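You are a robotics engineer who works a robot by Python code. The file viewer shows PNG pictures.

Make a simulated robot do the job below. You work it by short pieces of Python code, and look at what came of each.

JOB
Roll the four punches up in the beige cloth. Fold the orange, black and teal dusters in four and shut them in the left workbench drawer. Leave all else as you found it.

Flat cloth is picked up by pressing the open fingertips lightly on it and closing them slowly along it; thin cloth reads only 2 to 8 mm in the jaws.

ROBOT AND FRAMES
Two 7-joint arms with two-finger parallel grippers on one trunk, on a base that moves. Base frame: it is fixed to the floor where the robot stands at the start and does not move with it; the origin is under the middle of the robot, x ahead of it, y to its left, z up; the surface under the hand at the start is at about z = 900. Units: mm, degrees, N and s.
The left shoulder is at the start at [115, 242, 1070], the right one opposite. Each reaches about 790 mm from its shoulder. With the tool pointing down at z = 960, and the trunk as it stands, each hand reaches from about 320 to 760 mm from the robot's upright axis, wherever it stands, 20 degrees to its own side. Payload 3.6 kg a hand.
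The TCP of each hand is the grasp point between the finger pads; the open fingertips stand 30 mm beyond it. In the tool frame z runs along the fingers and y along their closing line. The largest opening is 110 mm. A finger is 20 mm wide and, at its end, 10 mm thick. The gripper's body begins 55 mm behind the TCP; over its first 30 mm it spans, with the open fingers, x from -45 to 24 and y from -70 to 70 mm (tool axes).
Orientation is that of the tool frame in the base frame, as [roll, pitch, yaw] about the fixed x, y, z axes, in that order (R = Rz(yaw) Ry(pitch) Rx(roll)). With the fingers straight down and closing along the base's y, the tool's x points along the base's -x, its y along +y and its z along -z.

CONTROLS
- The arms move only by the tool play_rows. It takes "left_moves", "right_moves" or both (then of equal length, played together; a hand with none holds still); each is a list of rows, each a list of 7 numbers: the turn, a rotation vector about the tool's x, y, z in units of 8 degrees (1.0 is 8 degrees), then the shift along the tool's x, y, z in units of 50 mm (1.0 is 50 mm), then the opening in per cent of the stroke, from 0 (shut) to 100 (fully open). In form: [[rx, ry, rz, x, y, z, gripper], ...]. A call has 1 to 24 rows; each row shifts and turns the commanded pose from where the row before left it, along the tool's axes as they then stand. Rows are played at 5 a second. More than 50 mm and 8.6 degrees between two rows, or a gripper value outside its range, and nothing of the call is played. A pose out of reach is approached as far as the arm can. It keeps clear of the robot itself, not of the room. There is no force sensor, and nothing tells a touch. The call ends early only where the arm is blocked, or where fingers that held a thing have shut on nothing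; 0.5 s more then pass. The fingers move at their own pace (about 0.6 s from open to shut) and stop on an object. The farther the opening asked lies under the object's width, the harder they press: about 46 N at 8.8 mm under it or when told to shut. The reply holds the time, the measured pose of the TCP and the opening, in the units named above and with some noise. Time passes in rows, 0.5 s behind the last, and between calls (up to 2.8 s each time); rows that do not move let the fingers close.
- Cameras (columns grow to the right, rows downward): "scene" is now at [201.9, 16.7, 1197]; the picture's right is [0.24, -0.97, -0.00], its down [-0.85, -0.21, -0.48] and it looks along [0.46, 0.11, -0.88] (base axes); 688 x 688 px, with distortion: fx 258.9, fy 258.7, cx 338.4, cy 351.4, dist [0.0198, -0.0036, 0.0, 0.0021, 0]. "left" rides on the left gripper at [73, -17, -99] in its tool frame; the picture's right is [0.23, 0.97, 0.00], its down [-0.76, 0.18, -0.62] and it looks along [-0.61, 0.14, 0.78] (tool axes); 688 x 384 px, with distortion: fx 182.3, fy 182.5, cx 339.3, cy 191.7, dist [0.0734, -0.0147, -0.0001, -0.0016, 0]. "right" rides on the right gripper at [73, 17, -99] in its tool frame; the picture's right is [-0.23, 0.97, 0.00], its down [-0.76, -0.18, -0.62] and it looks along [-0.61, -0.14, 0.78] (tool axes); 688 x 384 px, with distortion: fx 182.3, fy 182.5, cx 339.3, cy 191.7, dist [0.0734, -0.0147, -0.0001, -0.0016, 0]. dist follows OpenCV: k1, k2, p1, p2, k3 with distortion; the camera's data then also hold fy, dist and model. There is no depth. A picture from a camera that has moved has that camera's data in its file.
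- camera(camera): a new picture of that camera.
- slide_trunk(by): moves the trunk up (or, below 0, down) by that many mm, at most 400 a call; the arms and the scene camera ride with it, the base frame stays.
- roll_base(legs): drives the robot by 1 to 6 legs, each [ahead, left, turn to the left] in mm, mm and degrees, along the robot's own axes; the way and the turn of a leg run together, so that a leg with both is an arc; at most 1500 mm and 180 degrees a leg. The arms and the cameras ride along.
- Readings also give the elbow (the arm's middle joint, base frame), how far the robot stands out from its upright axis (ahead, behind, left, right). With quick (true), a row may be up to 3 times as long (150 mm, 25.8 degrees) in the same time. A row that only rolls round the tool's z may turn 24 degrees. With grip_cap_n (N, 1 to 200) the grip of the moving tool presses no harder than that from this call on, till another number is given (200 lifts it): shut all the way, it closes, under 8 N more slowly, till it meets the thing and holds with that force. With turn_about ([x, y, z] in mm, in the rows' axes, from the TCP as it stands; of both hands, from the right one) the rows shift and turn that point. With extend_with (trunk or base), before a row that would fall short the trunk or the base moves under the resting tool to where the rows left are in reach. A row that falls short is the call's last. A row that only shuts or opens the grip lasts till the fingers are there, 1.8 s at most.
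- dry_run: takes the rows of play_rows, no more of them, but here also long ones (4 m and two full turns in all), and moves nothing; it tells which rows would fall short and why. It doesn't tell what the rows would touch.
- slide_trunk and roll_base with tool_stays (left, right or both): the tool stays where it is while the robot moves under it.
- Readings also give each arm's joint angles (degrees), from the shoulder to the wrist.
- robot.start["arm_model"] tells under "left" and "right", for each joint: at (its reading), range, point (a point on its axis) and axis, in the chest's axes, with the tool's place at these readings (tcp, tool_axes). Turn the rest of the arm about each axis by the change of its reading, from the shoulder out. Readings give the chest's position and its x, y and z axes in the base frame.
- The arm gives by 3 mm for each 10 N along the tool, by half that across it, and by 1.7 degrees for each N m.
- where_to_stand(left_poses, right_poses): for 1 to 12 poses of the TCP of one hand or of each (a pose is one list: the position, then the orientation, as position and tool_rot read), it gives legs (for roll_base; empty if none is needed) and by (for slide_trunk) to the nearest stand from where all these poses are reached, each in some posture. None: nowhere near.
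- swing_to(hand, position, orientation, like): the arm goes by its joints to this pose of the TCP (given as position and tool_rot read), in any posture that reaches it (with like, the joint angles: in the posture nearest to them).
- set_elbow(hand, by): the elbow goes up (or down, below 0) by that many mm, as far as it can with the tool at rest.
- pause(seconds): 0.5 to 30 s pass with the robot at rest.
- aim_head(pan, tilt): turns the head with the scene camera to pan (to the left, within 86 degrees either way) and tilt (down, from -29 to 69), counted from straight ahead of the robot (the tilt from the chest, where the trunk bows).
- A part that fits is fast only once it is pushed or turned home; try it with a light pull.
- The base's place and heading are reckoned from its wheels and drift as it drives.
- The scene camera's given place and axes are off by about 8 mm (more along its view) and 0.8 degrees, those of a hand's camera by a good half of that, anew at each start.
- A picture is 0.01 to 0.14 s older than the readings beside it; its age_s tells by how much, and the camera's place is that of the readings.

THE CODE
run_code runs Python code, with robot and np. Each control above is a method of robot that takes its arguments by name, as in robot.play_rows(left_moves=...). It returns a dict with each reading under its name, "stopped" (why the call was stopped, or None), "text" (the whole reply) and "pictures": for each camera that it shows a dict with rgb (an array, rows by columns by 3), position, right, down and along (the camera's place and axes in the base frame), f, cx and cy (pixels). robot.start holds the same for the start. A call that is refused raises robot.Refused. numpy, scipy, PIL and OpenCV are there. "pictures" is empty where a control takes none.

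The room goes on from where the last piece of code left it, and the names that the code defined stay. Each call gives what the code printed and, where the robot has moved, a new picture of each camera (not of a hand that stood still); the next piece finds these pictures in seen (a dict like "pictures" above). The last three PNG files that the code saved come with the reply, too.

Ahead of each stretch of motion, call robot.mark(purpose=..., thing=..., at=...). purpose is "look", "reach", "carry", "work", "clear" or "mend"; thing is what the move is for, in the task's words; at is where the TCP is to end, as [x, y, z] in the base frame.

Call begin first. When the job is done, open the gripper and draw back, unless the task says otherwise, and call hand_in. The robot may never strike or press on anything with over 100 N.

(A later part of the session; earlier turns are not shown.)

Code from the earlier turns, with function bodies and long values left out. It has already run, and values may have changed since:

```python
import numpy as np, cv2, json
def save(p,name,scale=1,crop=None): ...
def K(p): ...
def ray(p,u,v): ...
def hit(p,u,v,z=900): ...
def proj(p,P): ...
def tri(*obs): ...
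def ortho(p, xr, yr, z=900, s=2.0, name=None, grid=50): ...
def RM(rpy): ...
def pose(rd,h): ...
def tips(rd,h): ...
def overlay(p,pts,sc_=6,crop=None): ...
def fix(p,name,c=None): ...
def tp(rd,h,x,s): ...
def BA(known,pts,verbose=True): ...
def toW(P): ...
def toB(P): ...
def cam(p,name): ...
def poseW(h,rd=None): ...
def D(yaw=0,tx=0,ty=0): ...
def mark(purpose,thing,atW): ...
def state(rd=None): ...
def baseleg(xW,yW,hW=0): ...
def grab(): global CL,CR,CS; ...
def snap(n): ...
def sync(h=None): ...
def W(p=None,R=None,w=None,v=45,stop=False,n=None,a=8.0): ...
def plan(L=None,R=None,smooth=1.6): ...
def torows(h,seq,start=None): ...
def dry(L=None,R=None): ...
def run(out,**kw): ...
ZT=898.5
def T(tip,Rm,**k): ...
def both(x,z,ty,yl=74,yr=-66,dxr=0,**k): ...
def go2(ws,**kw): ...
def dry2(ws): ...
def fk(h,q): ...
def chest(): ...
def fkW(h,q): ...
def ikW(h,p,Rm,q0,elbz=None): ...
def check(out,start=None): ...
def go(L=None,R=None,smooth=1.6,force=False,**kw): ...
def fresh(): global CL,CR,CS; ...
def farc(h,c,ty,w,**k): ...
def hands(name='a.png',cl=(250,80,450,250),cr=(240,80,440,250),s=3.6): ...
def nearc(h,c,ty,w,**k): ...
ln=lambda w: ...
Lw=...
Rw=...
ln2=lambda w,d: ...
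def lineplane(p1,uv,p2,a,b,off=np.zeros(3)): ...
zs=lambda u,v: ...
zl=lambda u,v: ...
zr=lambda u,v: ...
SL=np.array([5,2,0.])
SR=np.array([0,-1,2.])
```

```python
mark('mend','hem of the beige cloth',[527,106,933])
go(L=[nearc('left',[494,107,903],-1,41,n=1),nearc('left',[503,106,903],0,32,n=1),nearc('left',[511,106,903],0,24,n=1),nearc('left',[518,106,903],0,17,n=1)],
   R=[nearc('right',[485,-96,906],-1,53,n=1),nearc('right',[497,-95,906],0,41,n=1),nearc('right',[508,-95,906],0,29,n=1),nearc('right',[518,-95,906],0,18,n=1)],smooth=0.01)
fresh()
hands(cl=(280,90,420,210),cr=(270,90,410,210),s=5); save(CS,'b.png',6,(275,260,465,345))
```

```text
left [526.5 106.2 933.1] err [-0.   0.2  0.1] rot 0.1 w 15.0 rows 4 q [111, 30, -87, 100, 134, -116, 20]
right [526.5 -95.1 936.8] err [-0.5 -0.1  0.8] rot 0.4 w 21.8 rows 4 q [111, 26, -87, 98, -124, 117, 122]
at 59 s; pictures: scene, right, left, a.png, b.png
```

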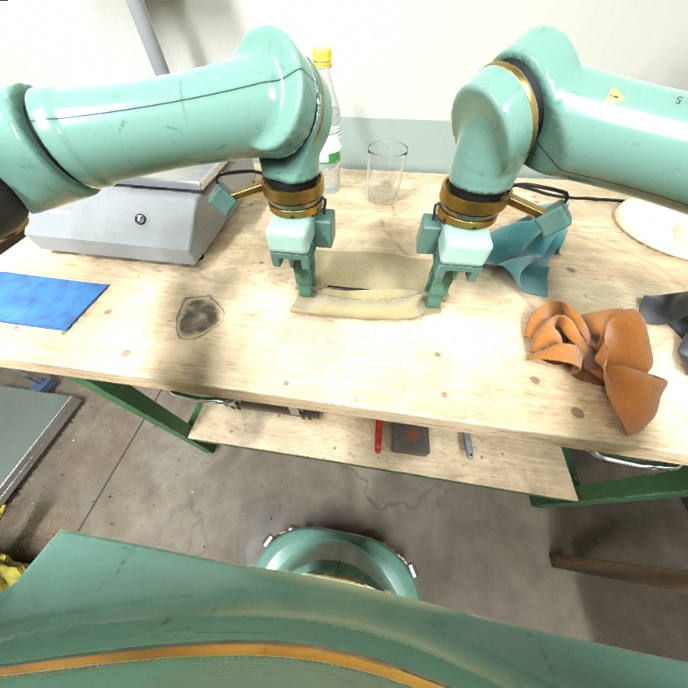

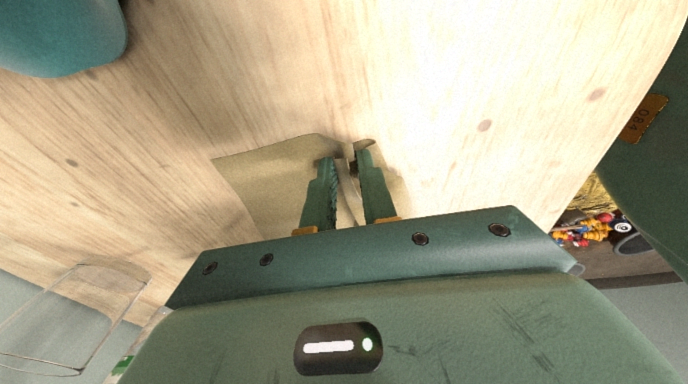

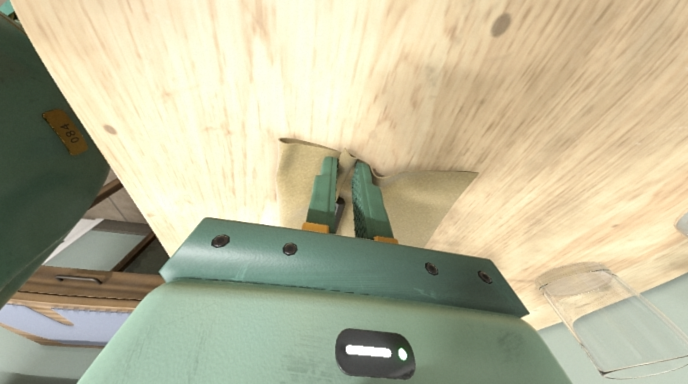

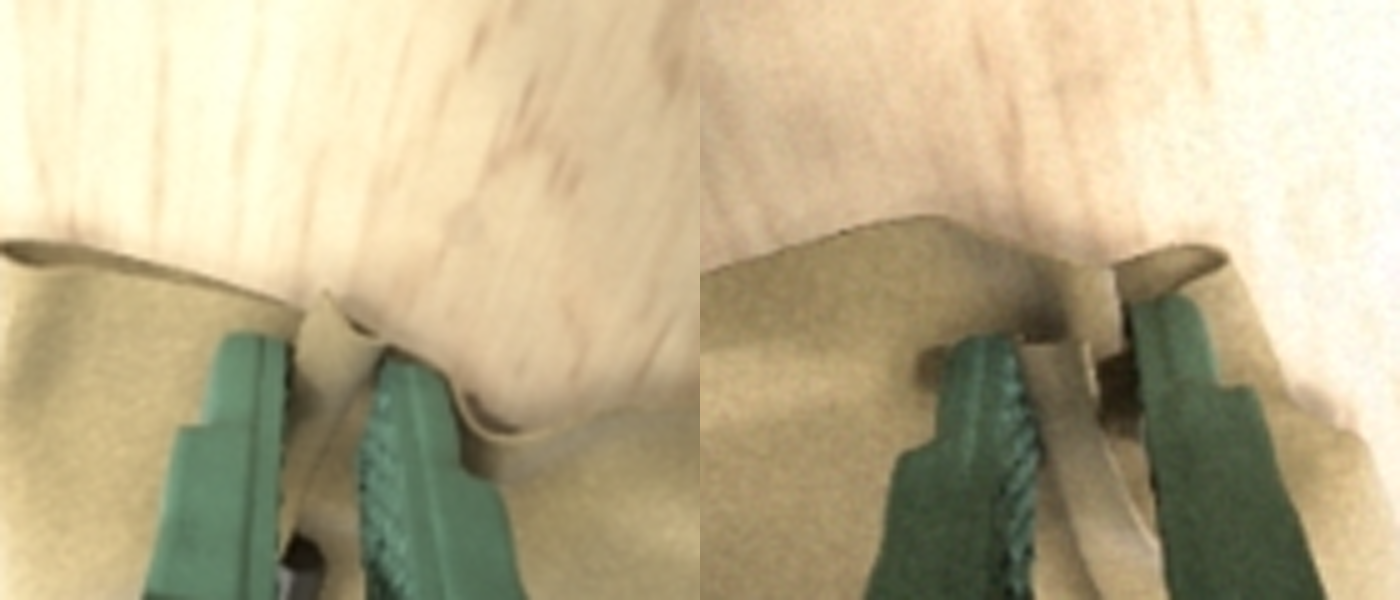

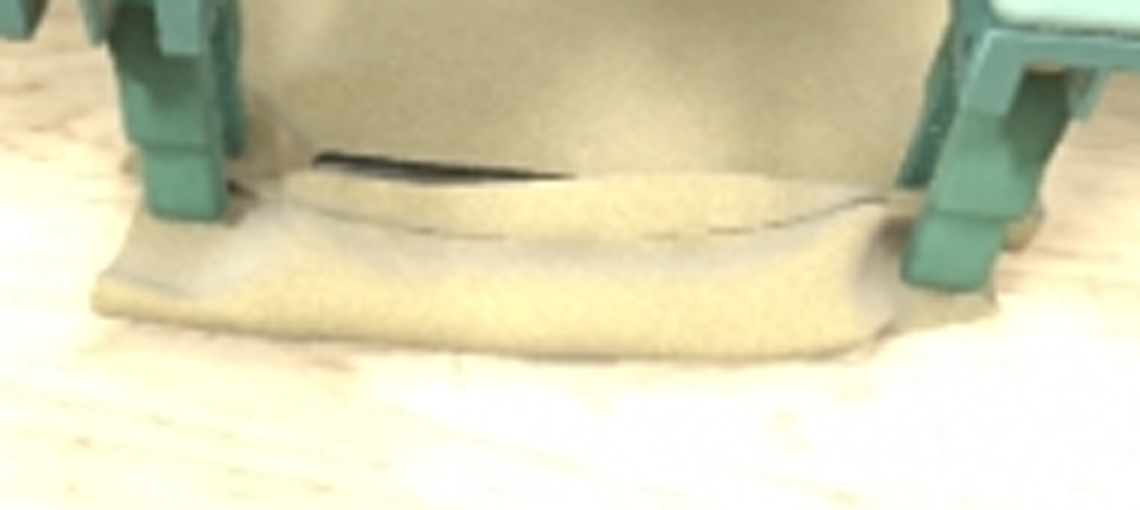

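```python
go(L=[nearc('left',[521,106,904.5],0,10,n=1),nearc('left',[525,106,905],0,0,n=1),W(n=2)],
   R=[nearc('right',[521,-95,909],0,12,n=1),nearc('right',[526,-95,910],0,0,n=1),W(n=2)],smooth=0.01)
go(L=[T([530,107,930],D(-90,0,8),v=12)],R=[T([528,-96,933],D(90,0,8),v=12)])
fresh()
hands(cl=(270,90,420,220),cr=(270,90,420,220),s=4.8); save(CS,'b.png',6,(275,250,465,345))
```

```text
left [524.9 106.2 934.8] err [-0.1  0.2 -0.2] rot 0.3 w 1.8 rows 4 q [111, 30, -87, 100, 134, -116, 20]
right [525.7 -95.6 940.8] err [-0.3 -0.6  0.8] rot 0.4 w 3.9 rows 4 q [111, 26, -86, 98, -124, 117, 122]
left [534.6 107.2 959. ] err [ 0.4  0.2 -0.7] rot 0.2 w 1.8 rows 3 q [115, 27, -89, 90, 148, -122, 17]
right [531.6 -96.2 963.3] err [-0.5 -0.2  0.6] rot 0.2 w 3.9 rows 3 q [114, 23, -88, 88, -118, 123, 113]
at 63 s; pictures: scene, right, left, a.png, b.png
```

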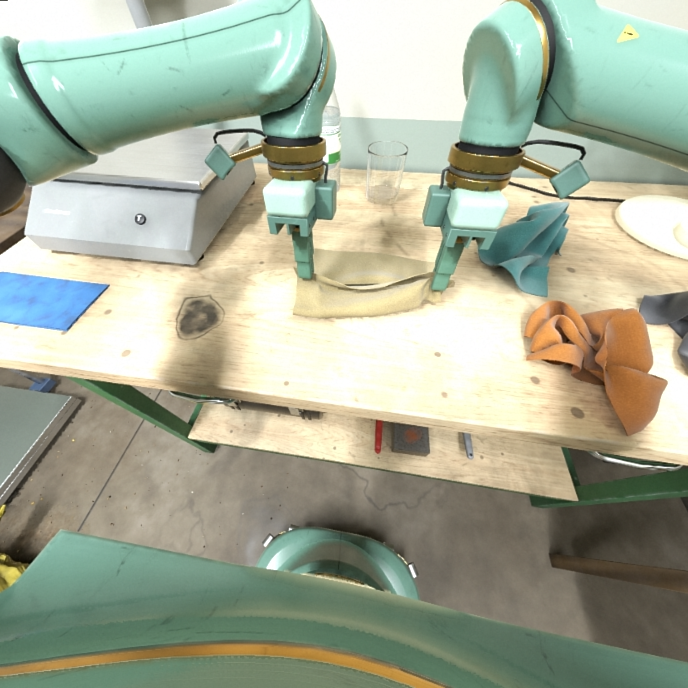

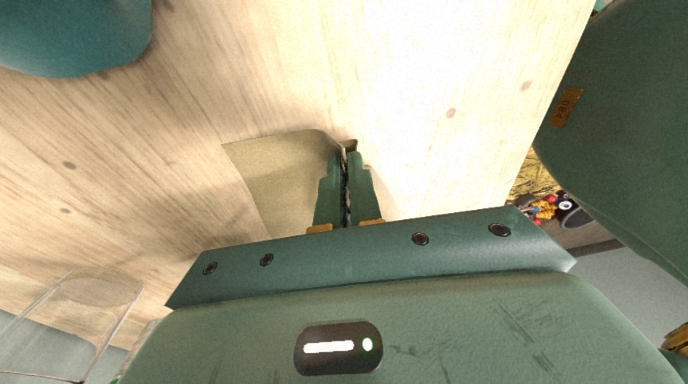

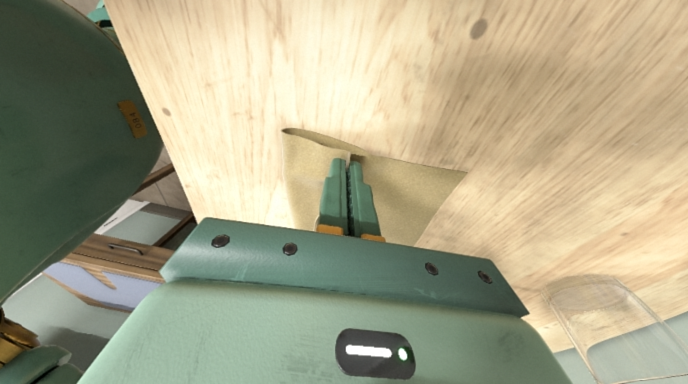

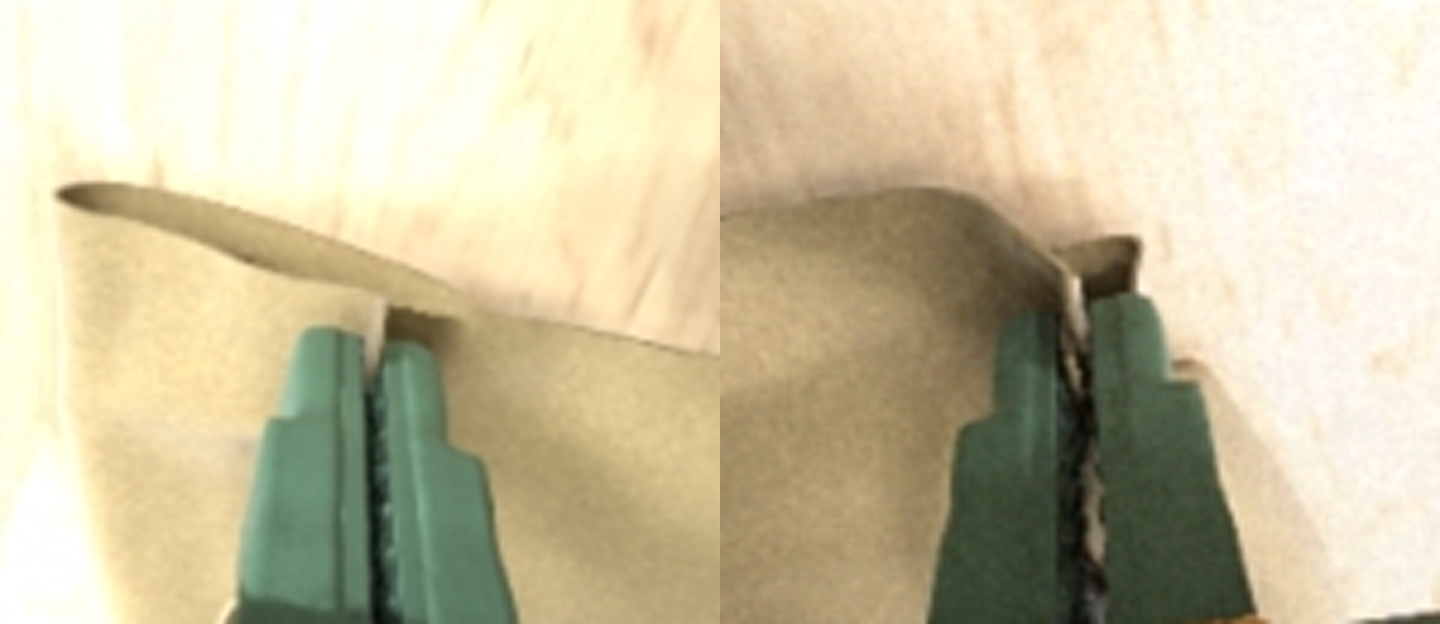

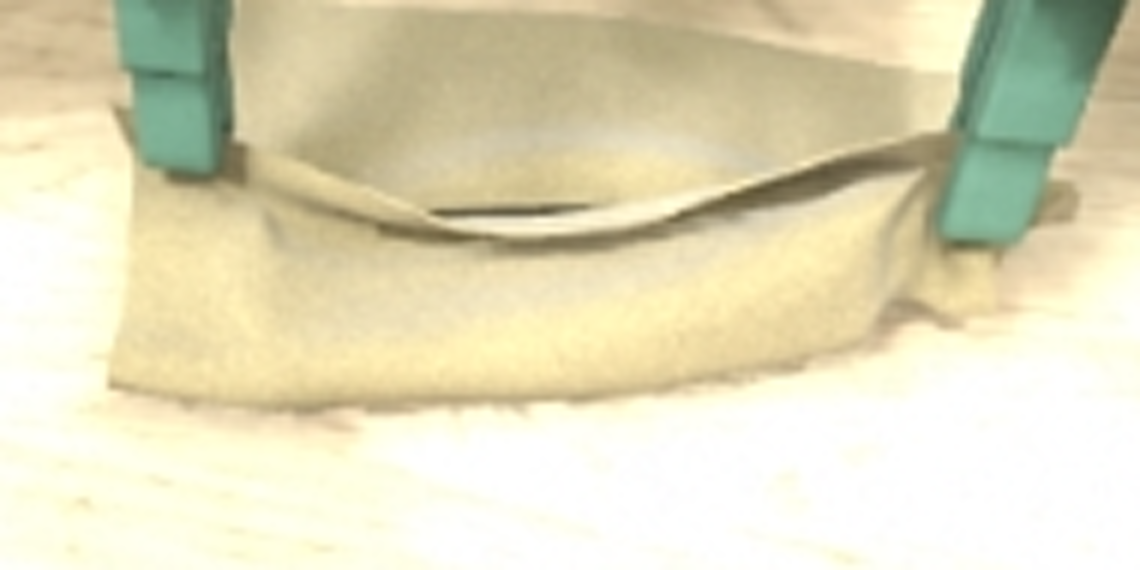

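```python
go(L=[T([540,112,930],D(-90,0,14),v=8),T([548,114,922],D(-90,0,16),v=8)],R=[T([526,-100,922],D(90,0,14),v=8),T([522,-102,914],D(90,0,20),v=8)])
fresh()
hands(cl=(270,90,420,220),cr=(270,90,420,220),s=4.8); save(CS,'b.png',6,(275,250,465,345))
```

```text
left [556.6 113.7 950.5] err [ 0.3 -0.3 -0.3] rot 0.1 w 1.8 rows 4 q [114, 22, -92, 76, 156, -128, 12]
right [ 532.2 -101.3  942.8] err [-0.1  0.7  0.6] rot 0.2 w 3.8 rows 4 q [113, 20, -92, 78, -112, 129, 103]
at 65 s; pictures: scene, right, left, a.png, b.png
```

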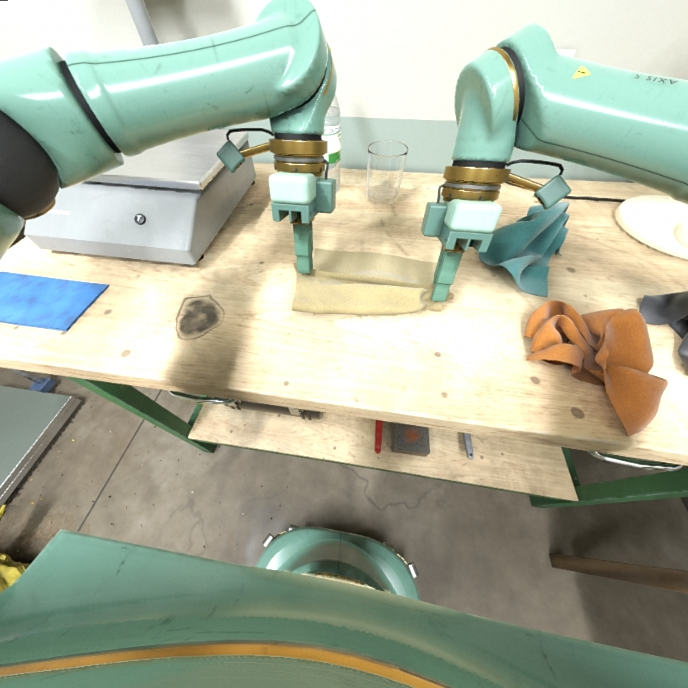

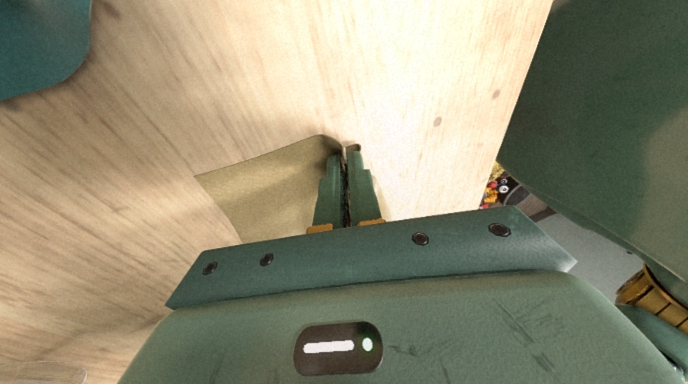

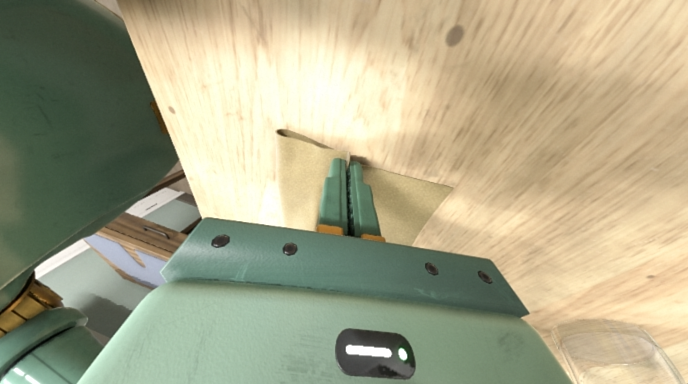

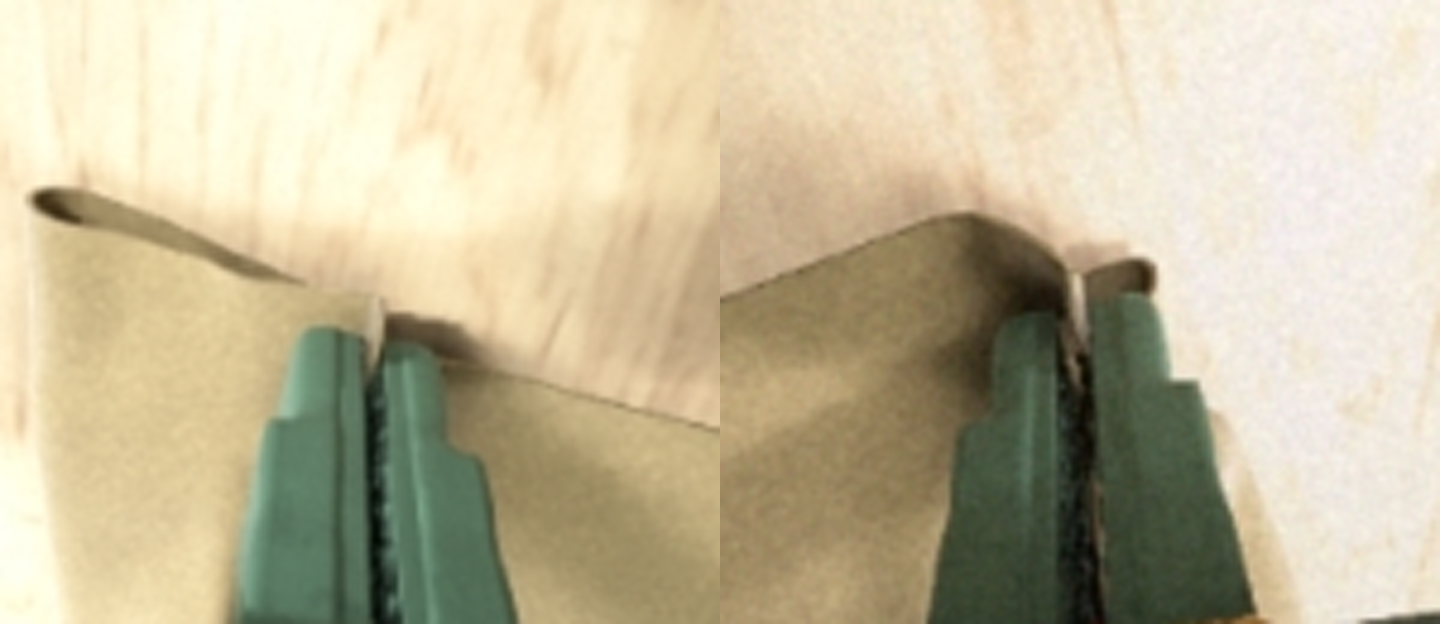

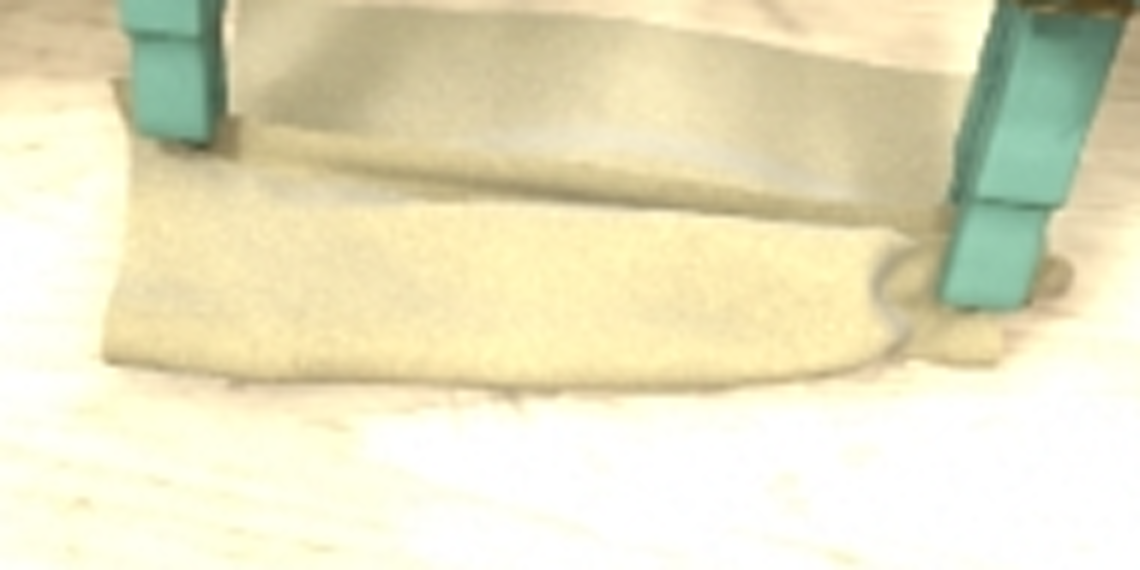

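```python
mark('clear','beige cloth',[565,105,975])
go(L=[T([554,113,919],D(-90,0,16),w=14,v=8),T([570,110,922],D(-90,0,10),w=22,v=12),T([575,105,948],D(-90,0,4),v=25)],
   R=[T([527,-102,917],D(90,0,20),w=16,v=8),T([545,-100,925],D(90,0,12),w=24,v=12),T([560,-96,950],D(90,0,4),v=25)])
fresh()
hands(cl=(250,70,450,240),cr=(250,70,450,240),s=3.6); save(CS,'b.png',6,(275,240,465,345)); ortho(CS,(420,700),(-150,150),ZT+6,3.5,'c.png',grid=20)
```

```text
left [577.5 104.4 977.9] err [ 0.4 -0.6 -0. ] rot 0.3 w 21.8 rows 4 q [116, 23, -88, 80, 145, -124, 12]
right [562.1 -96.1 980.5] err [-0.  -0.1  0.6] rot 0.4 w 23.8 rows 4 q [117, 21, -89, 82, -119, 122, 109]
at 66 s; pictures: scene, right, left, a.png, b.png, c.png
```

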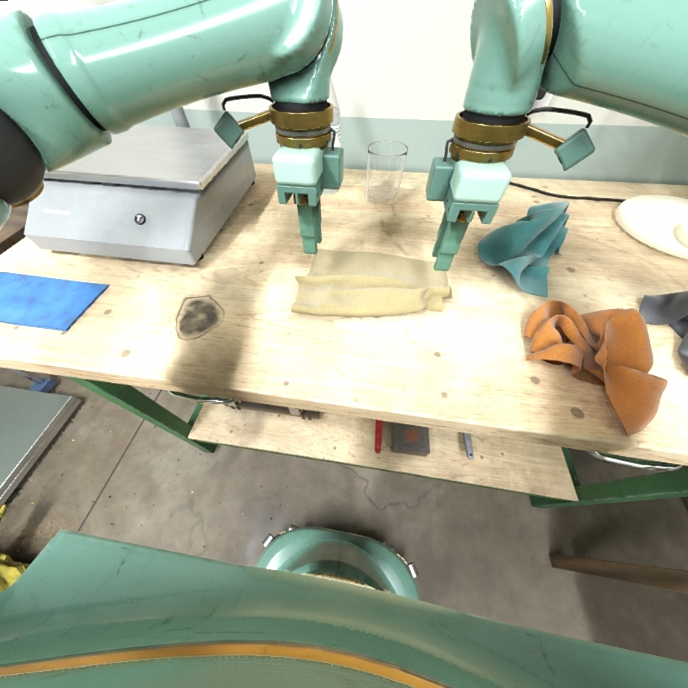

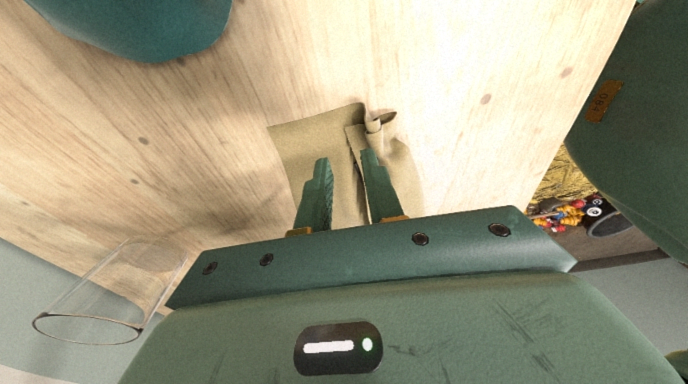

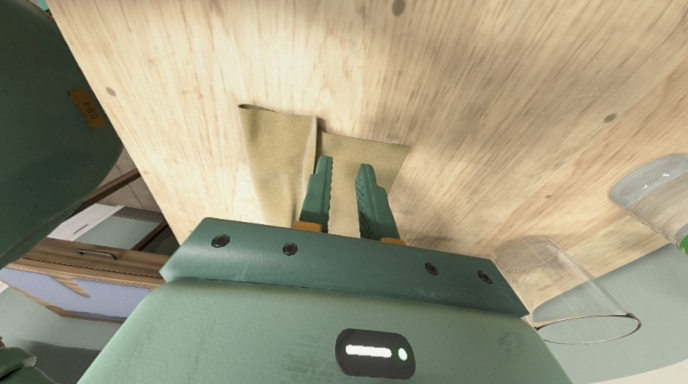

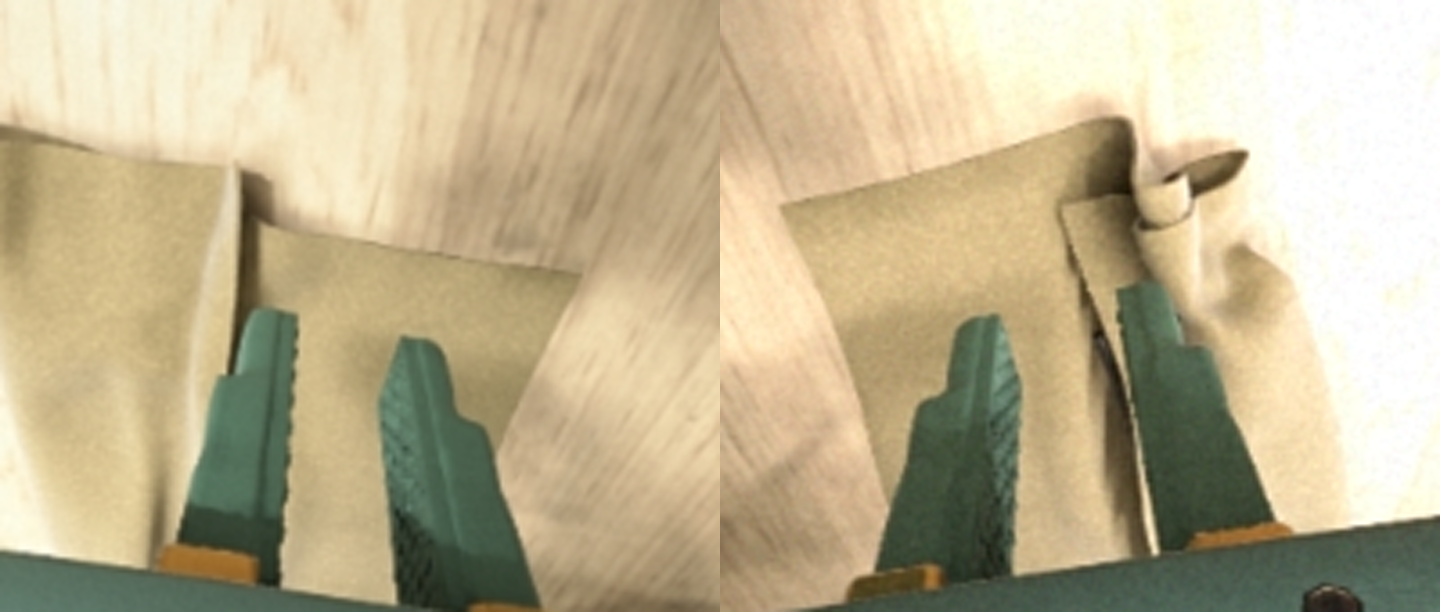

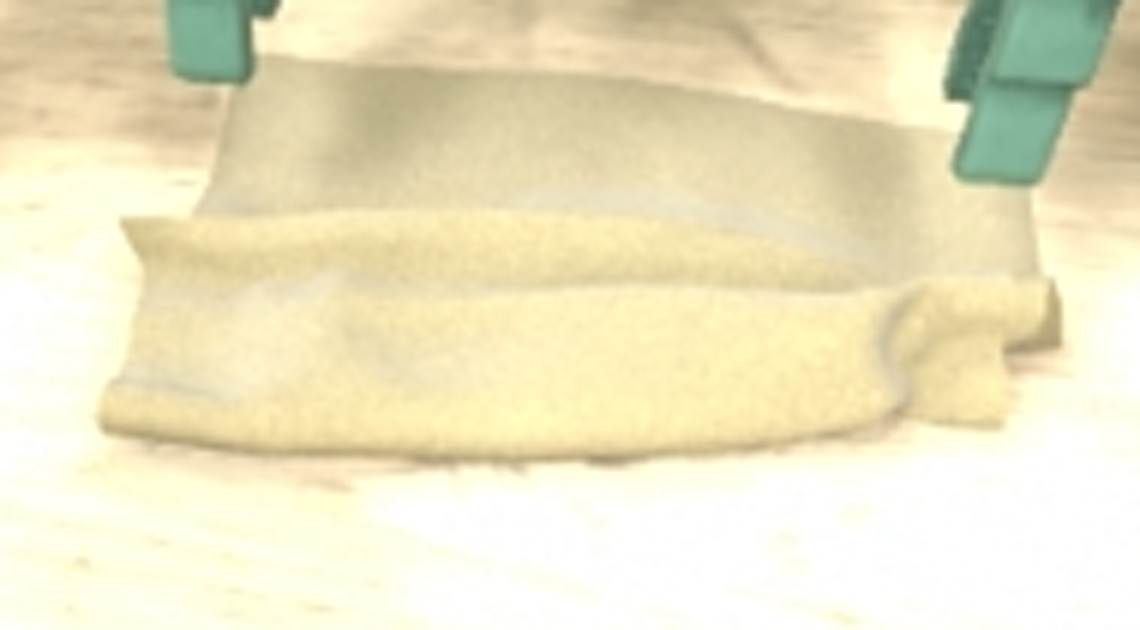

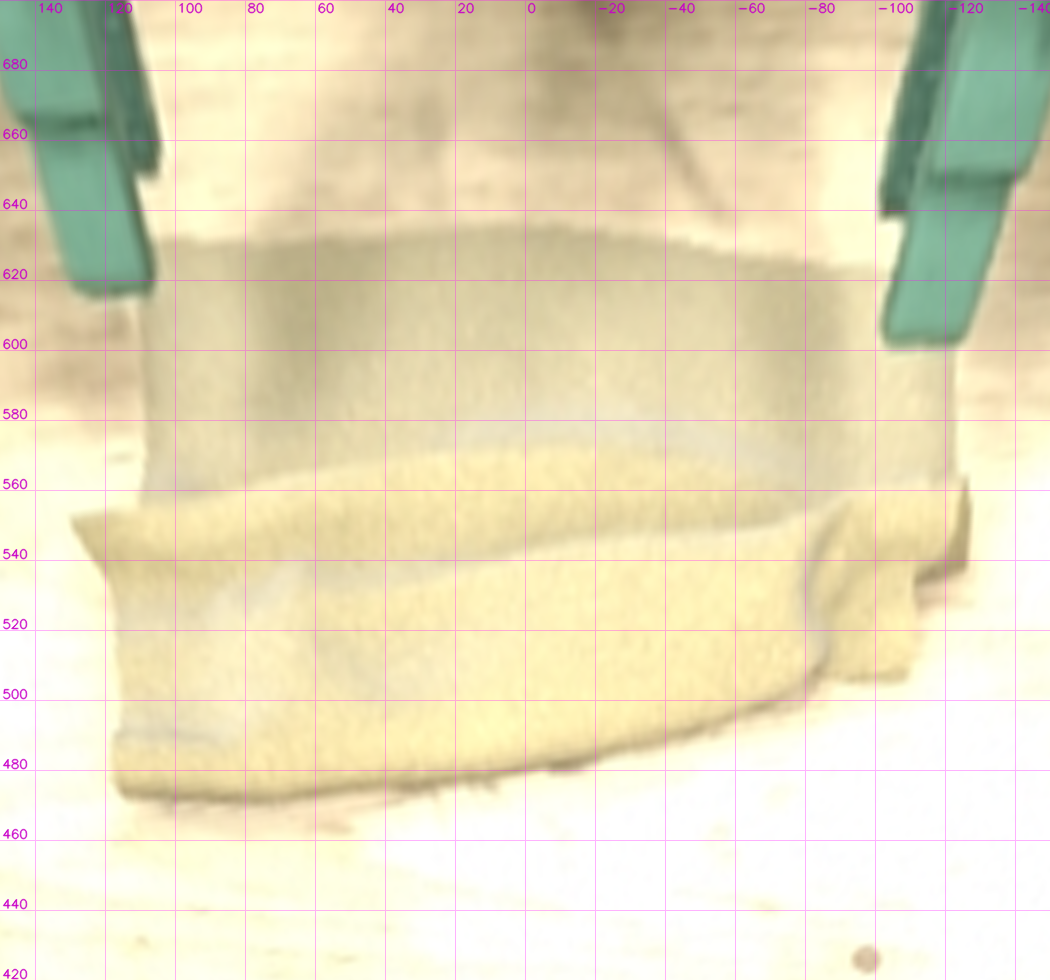

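```python
mark('mend','right end of the beige cloth',[476,-100,932])
go(R=[T([513,-98,938],D(90),w=2,v=30),T([512,-98,912],D(90),v=20),T([512,-98,902],D(90),v=7,stop=True),T([476,-101,902],D(90),v=9)],
   L=[T([545,70,948],D(-90),w=8,v=30),T([528,45,940],D(-90),v=20),None,None])
fresh()
hands(cl=(250,70,450,240),cr=(250,70,450,240),s=3.6); save(CS,'b.png',6,(275,240,465,345)); ortho(CS,(420,700),(-150,150),ZT+13,3.5,'c.png',grid=20)
```

```text
left [528.3  44.8 970.2] err [ 0.3 -0.2  0.2] rot 0.3 w 9.2 rows 9 q [117, 19, -88, 91, 140, -116, 22]
right [ 476.5 -101.6  934.3] err [ 0.5 -0.6  2.3] rot 0.7 w 0.0 rows 9 q [110, 30, -85, 111, -124, 117, 131]
at 68 s; pictures: scene, right, left, a.png, b.png, c.png
```

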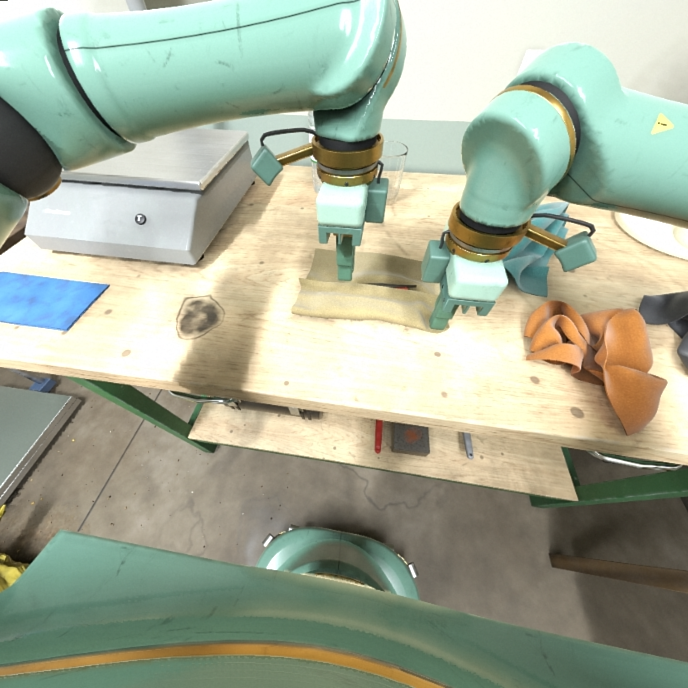

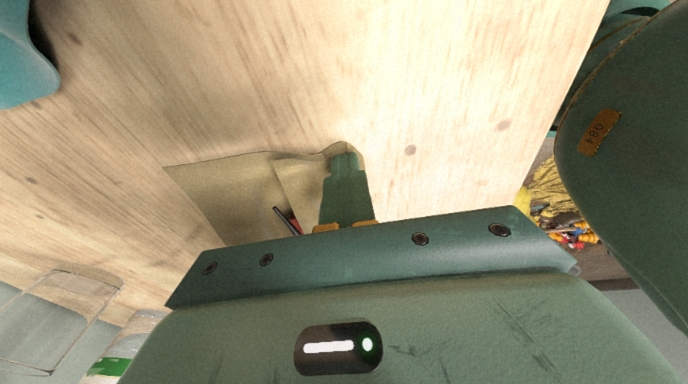

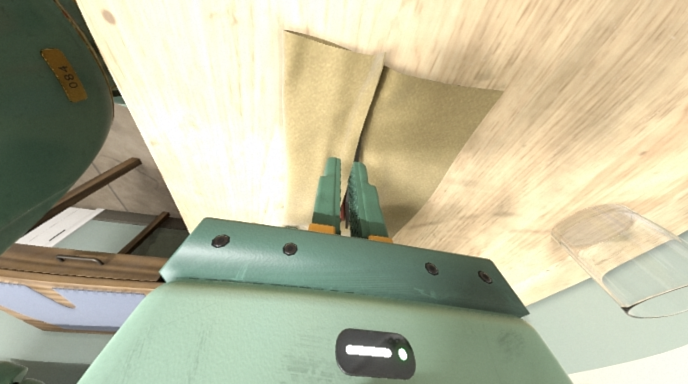

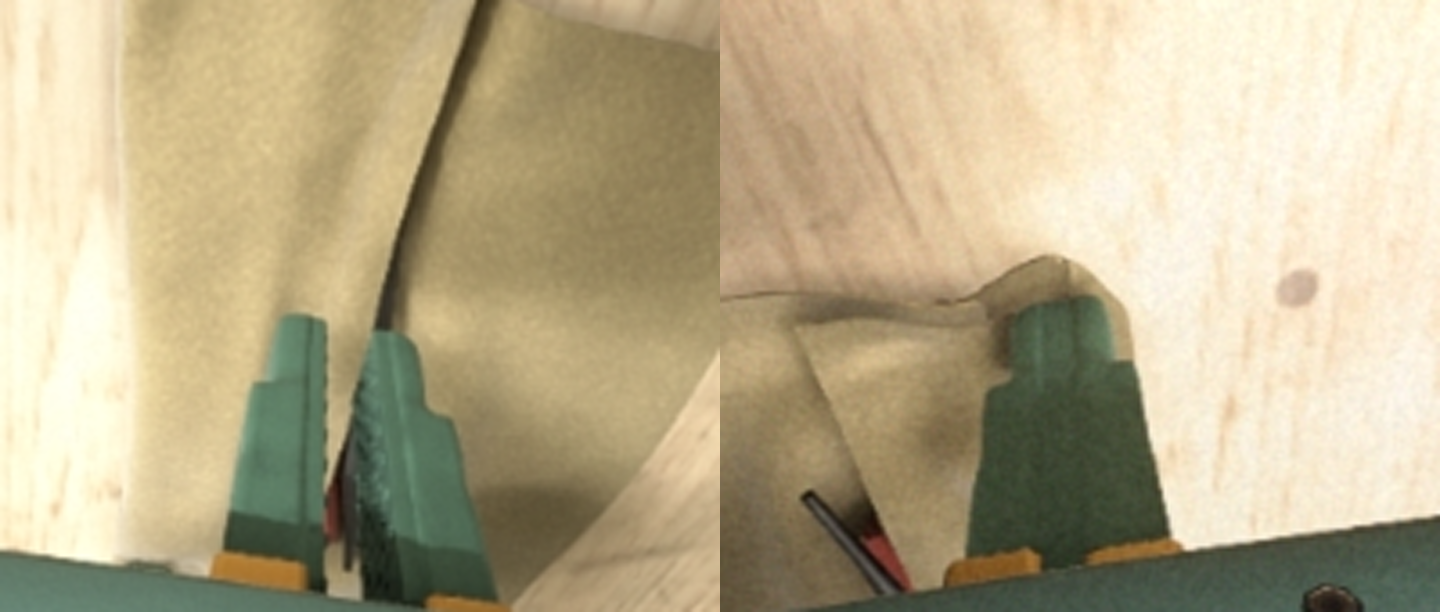

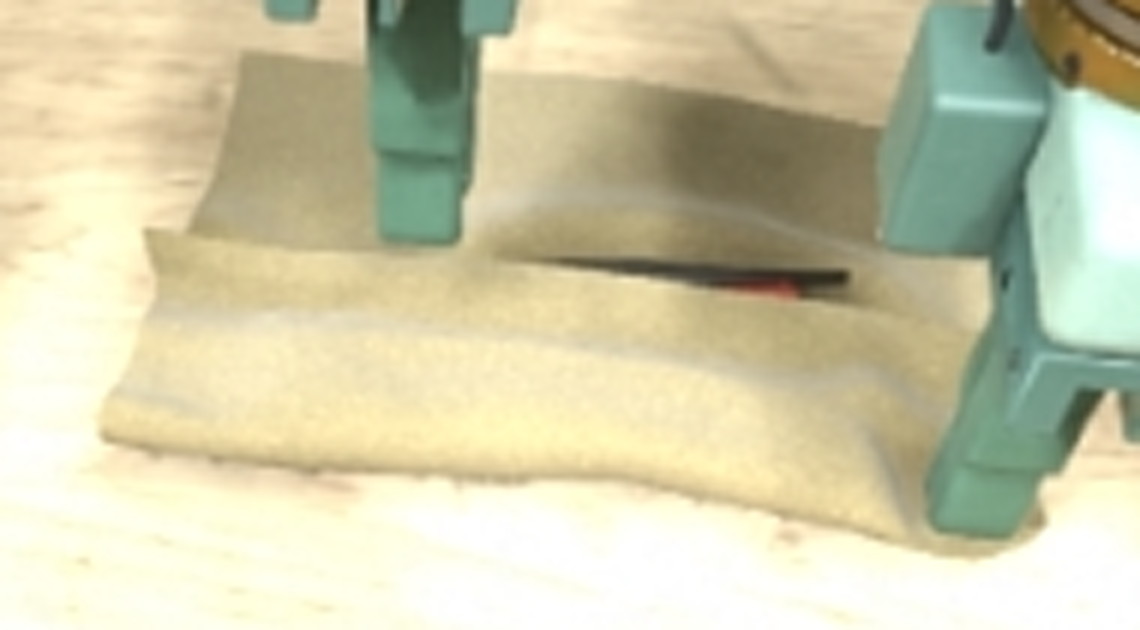

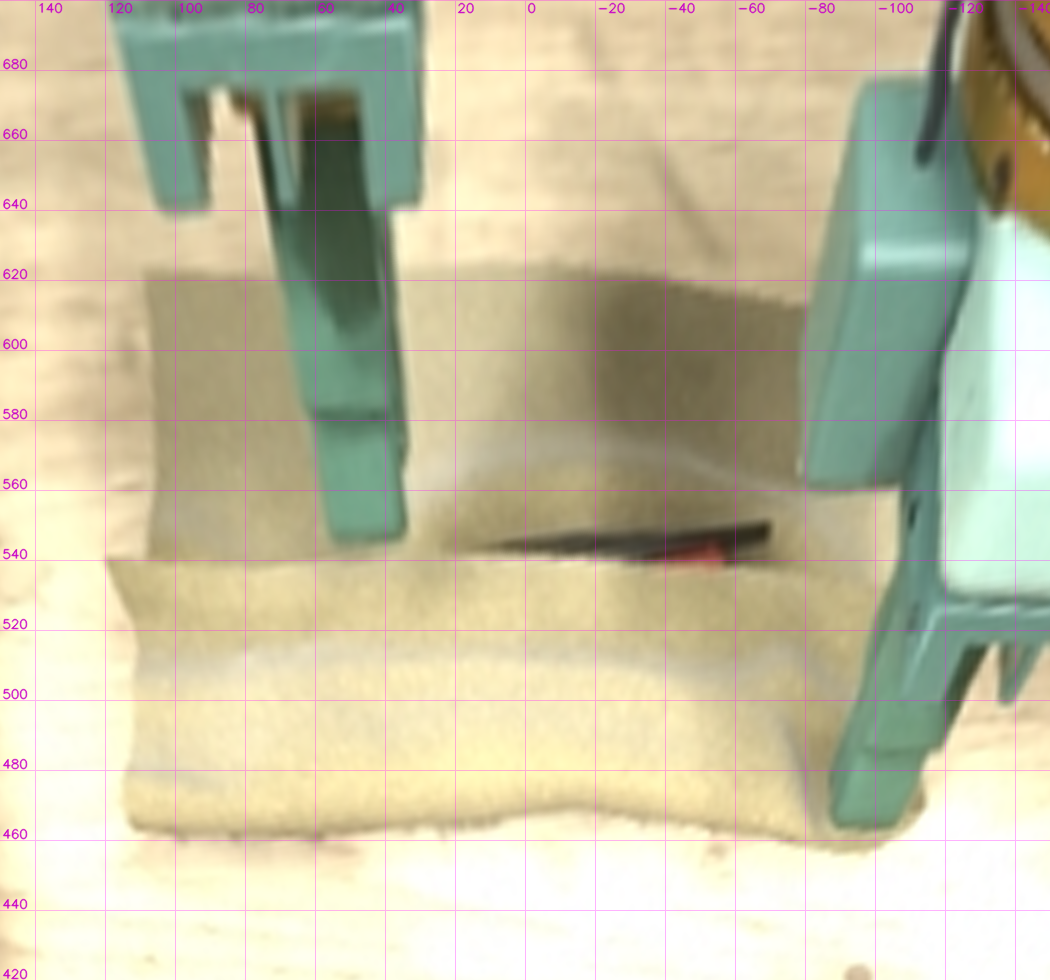

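```python
mark('reach','far edge of the beige cloth',[622,80,930])
go(R=[T([480,-100,935],D(90),w=10,v=20),T([595,-82,940],D(90,0,2),w=20,v=40),T([612,-80,922],D(90,0,3),v=20)],
   L=[T([545,55,942],D(-90),w=12),T([605,78,940],D(-90,0,2),w=20),T([622,80,920],D(-90,0,3),v=20)])
fresh()
ortho(CL,(460,660),(0,160),ZT+1.5,5,'a.png',grid=20)
ortho(CR,(460,660),(-160,0),ZT+4,5,'b.png',grid=20)
save(CS,'c.png',6,(275,240,465,345))
```

```text
left [624.   80.8 949.7] err [ 0.5  0.8 -0.3] rot 0.3 w 21.1 rows 6 q [111, 14, -86, 63, 138, -122, 3]
right [613.1 -80.1 952.5] err [-0.4 -0.1  0.5] rot 0.5 w 21.0 rows 6 q [115, 13, -92, 66, -120, 118, 103]
at 70 s; pictures: scene, right, left, a.png, b.png, c.png
```

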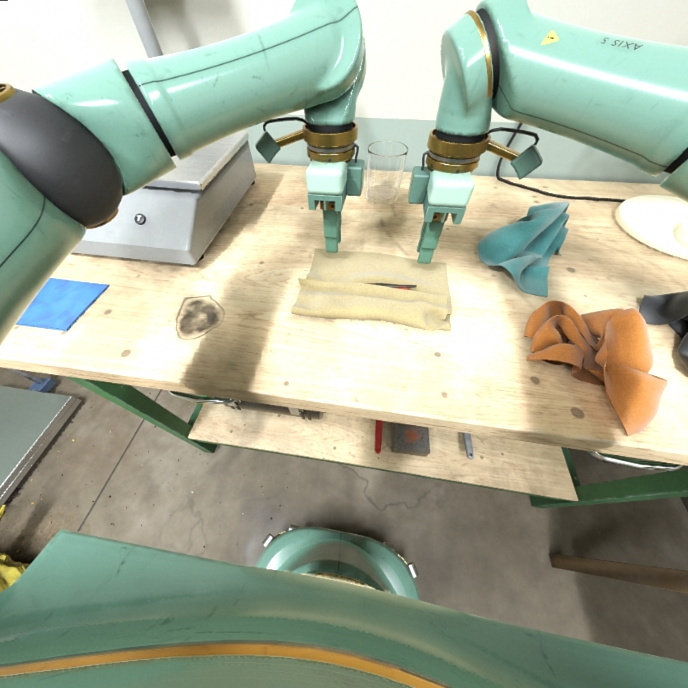

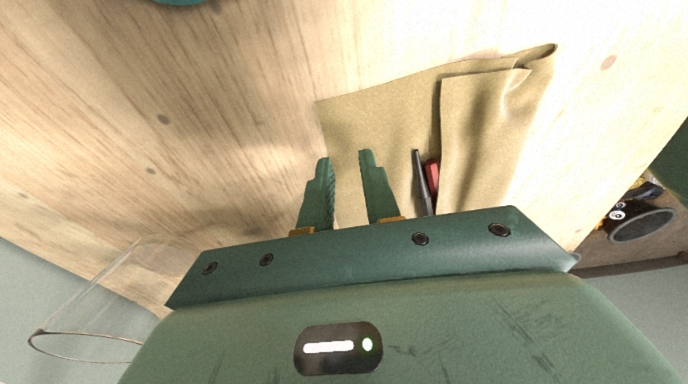

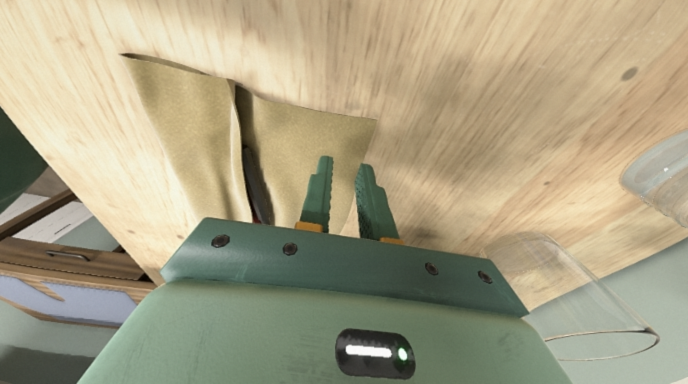

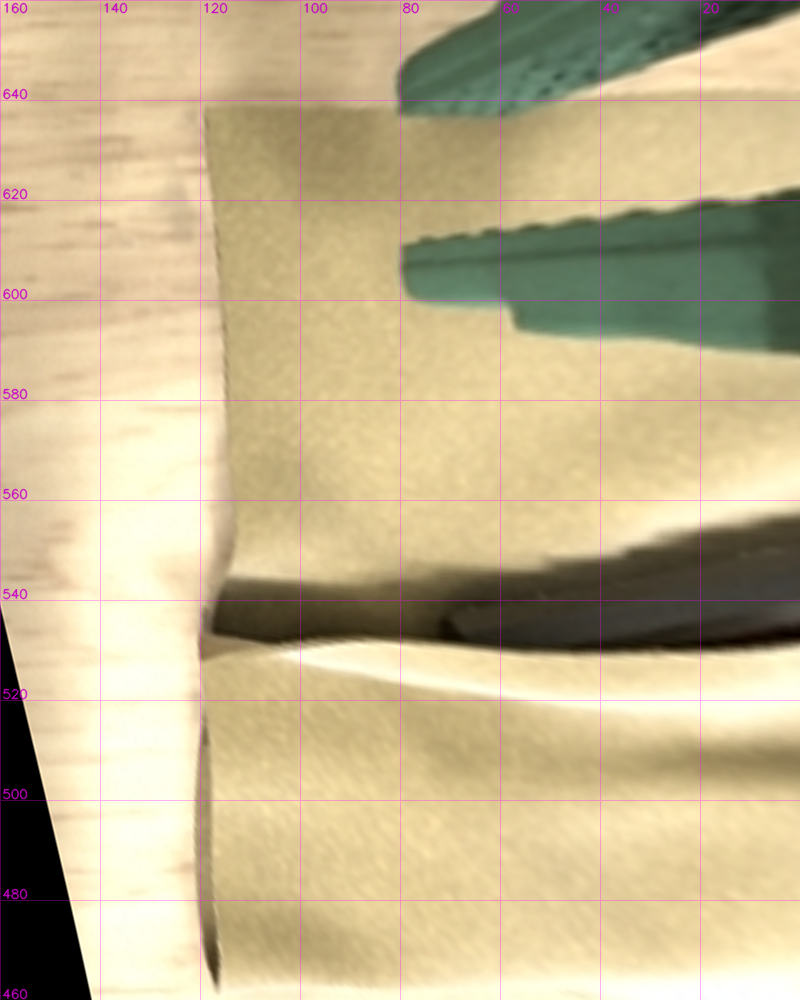

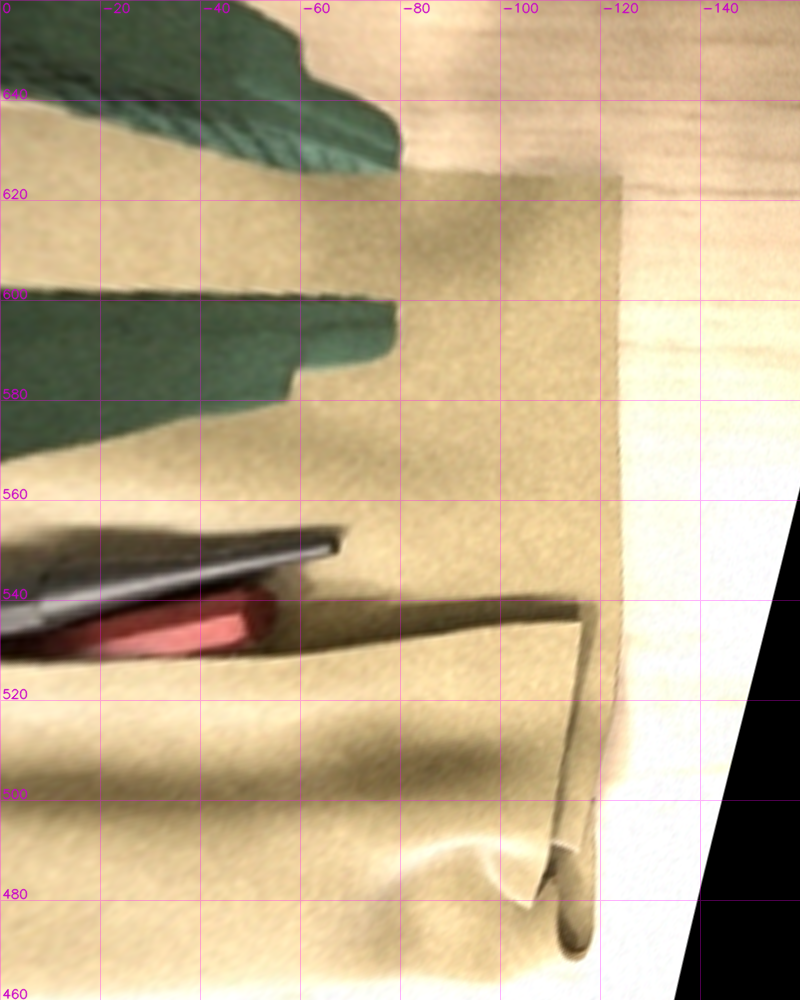

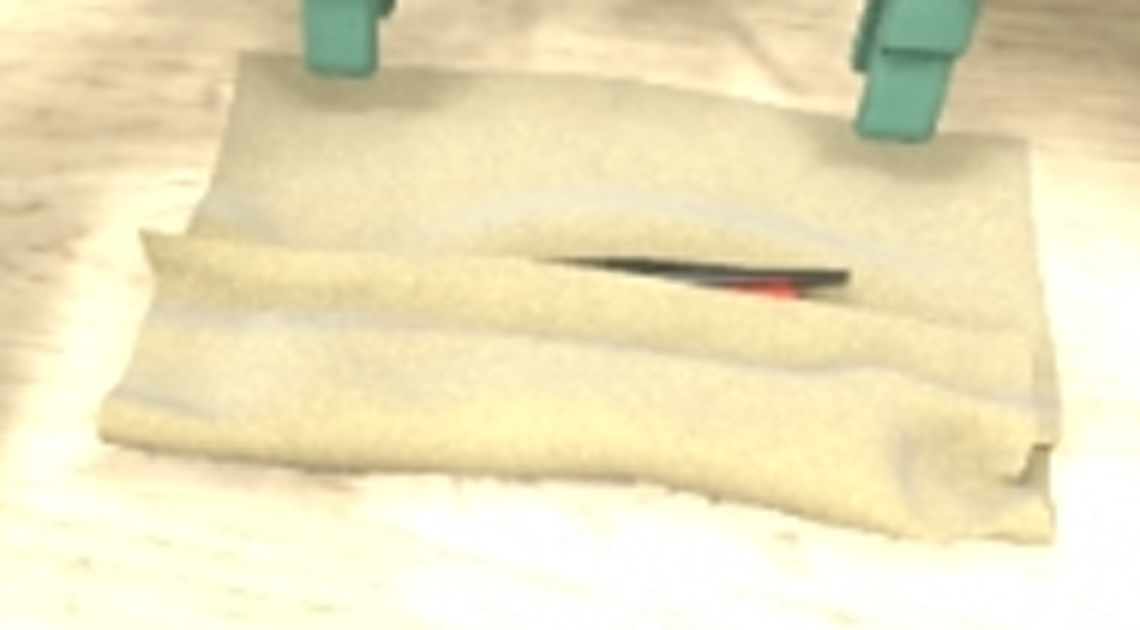

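```python
go(L=[T([632,80,906],D(-90,0,2),w=21,v=14),T([632,80,897.5],D(-90,0,2),v=6)],R=[T([619.5,-80,909],D(90,0,2),w=21,v=14),T([619.5,-80,900],D(90,0,2),v=6)])
mark('work','far edge of the beige cloth',[636,80,928])
go(L=[T([632+d,80,897.5],D(-90,0,2),w=w,n=1) for d,w in((1,16),(2,11),(3,6),(4,0))]+[W(n=2)],R=[T([619.5+d,-80,900],D(90,0,2),w=w,n=1) for d,w in((1,16),(2,11),(3,6),(4,0))]+[W(n=2)],smooth=0.01)
fresh()
hands(cl=(280,90,420,210),cr=(270,90,410,210),s=5)
```

```text
left [632.7  80.1 929.2] err [-0.3  0.1  1.7] rot 0.2 w 21.1 rows 3 q [109, 13, -86, 61, 133, -120, 0]
right [619.9 -80.3 933.2] err [-0.7 -0.3  3.2] rot 0.4 w 21.0 rows 3 q [112, 13, -92, 65, -121, 115, 103]
left [636.6  79.7 929.5] err [-0.4 -0.3  2. ] rot 0.4 w 2.1 rows 6 q [108, 12, -86, 60, 132, -120, -1]
right [623.6 -79.6 933.4] err [-0.9  0.4  3.4] rot 0.4 w 2.2 rows 6 q [113, 12, -92, 63, -120, 115, 102]
at 73 s; pictures: scene, right, left, a.png
```

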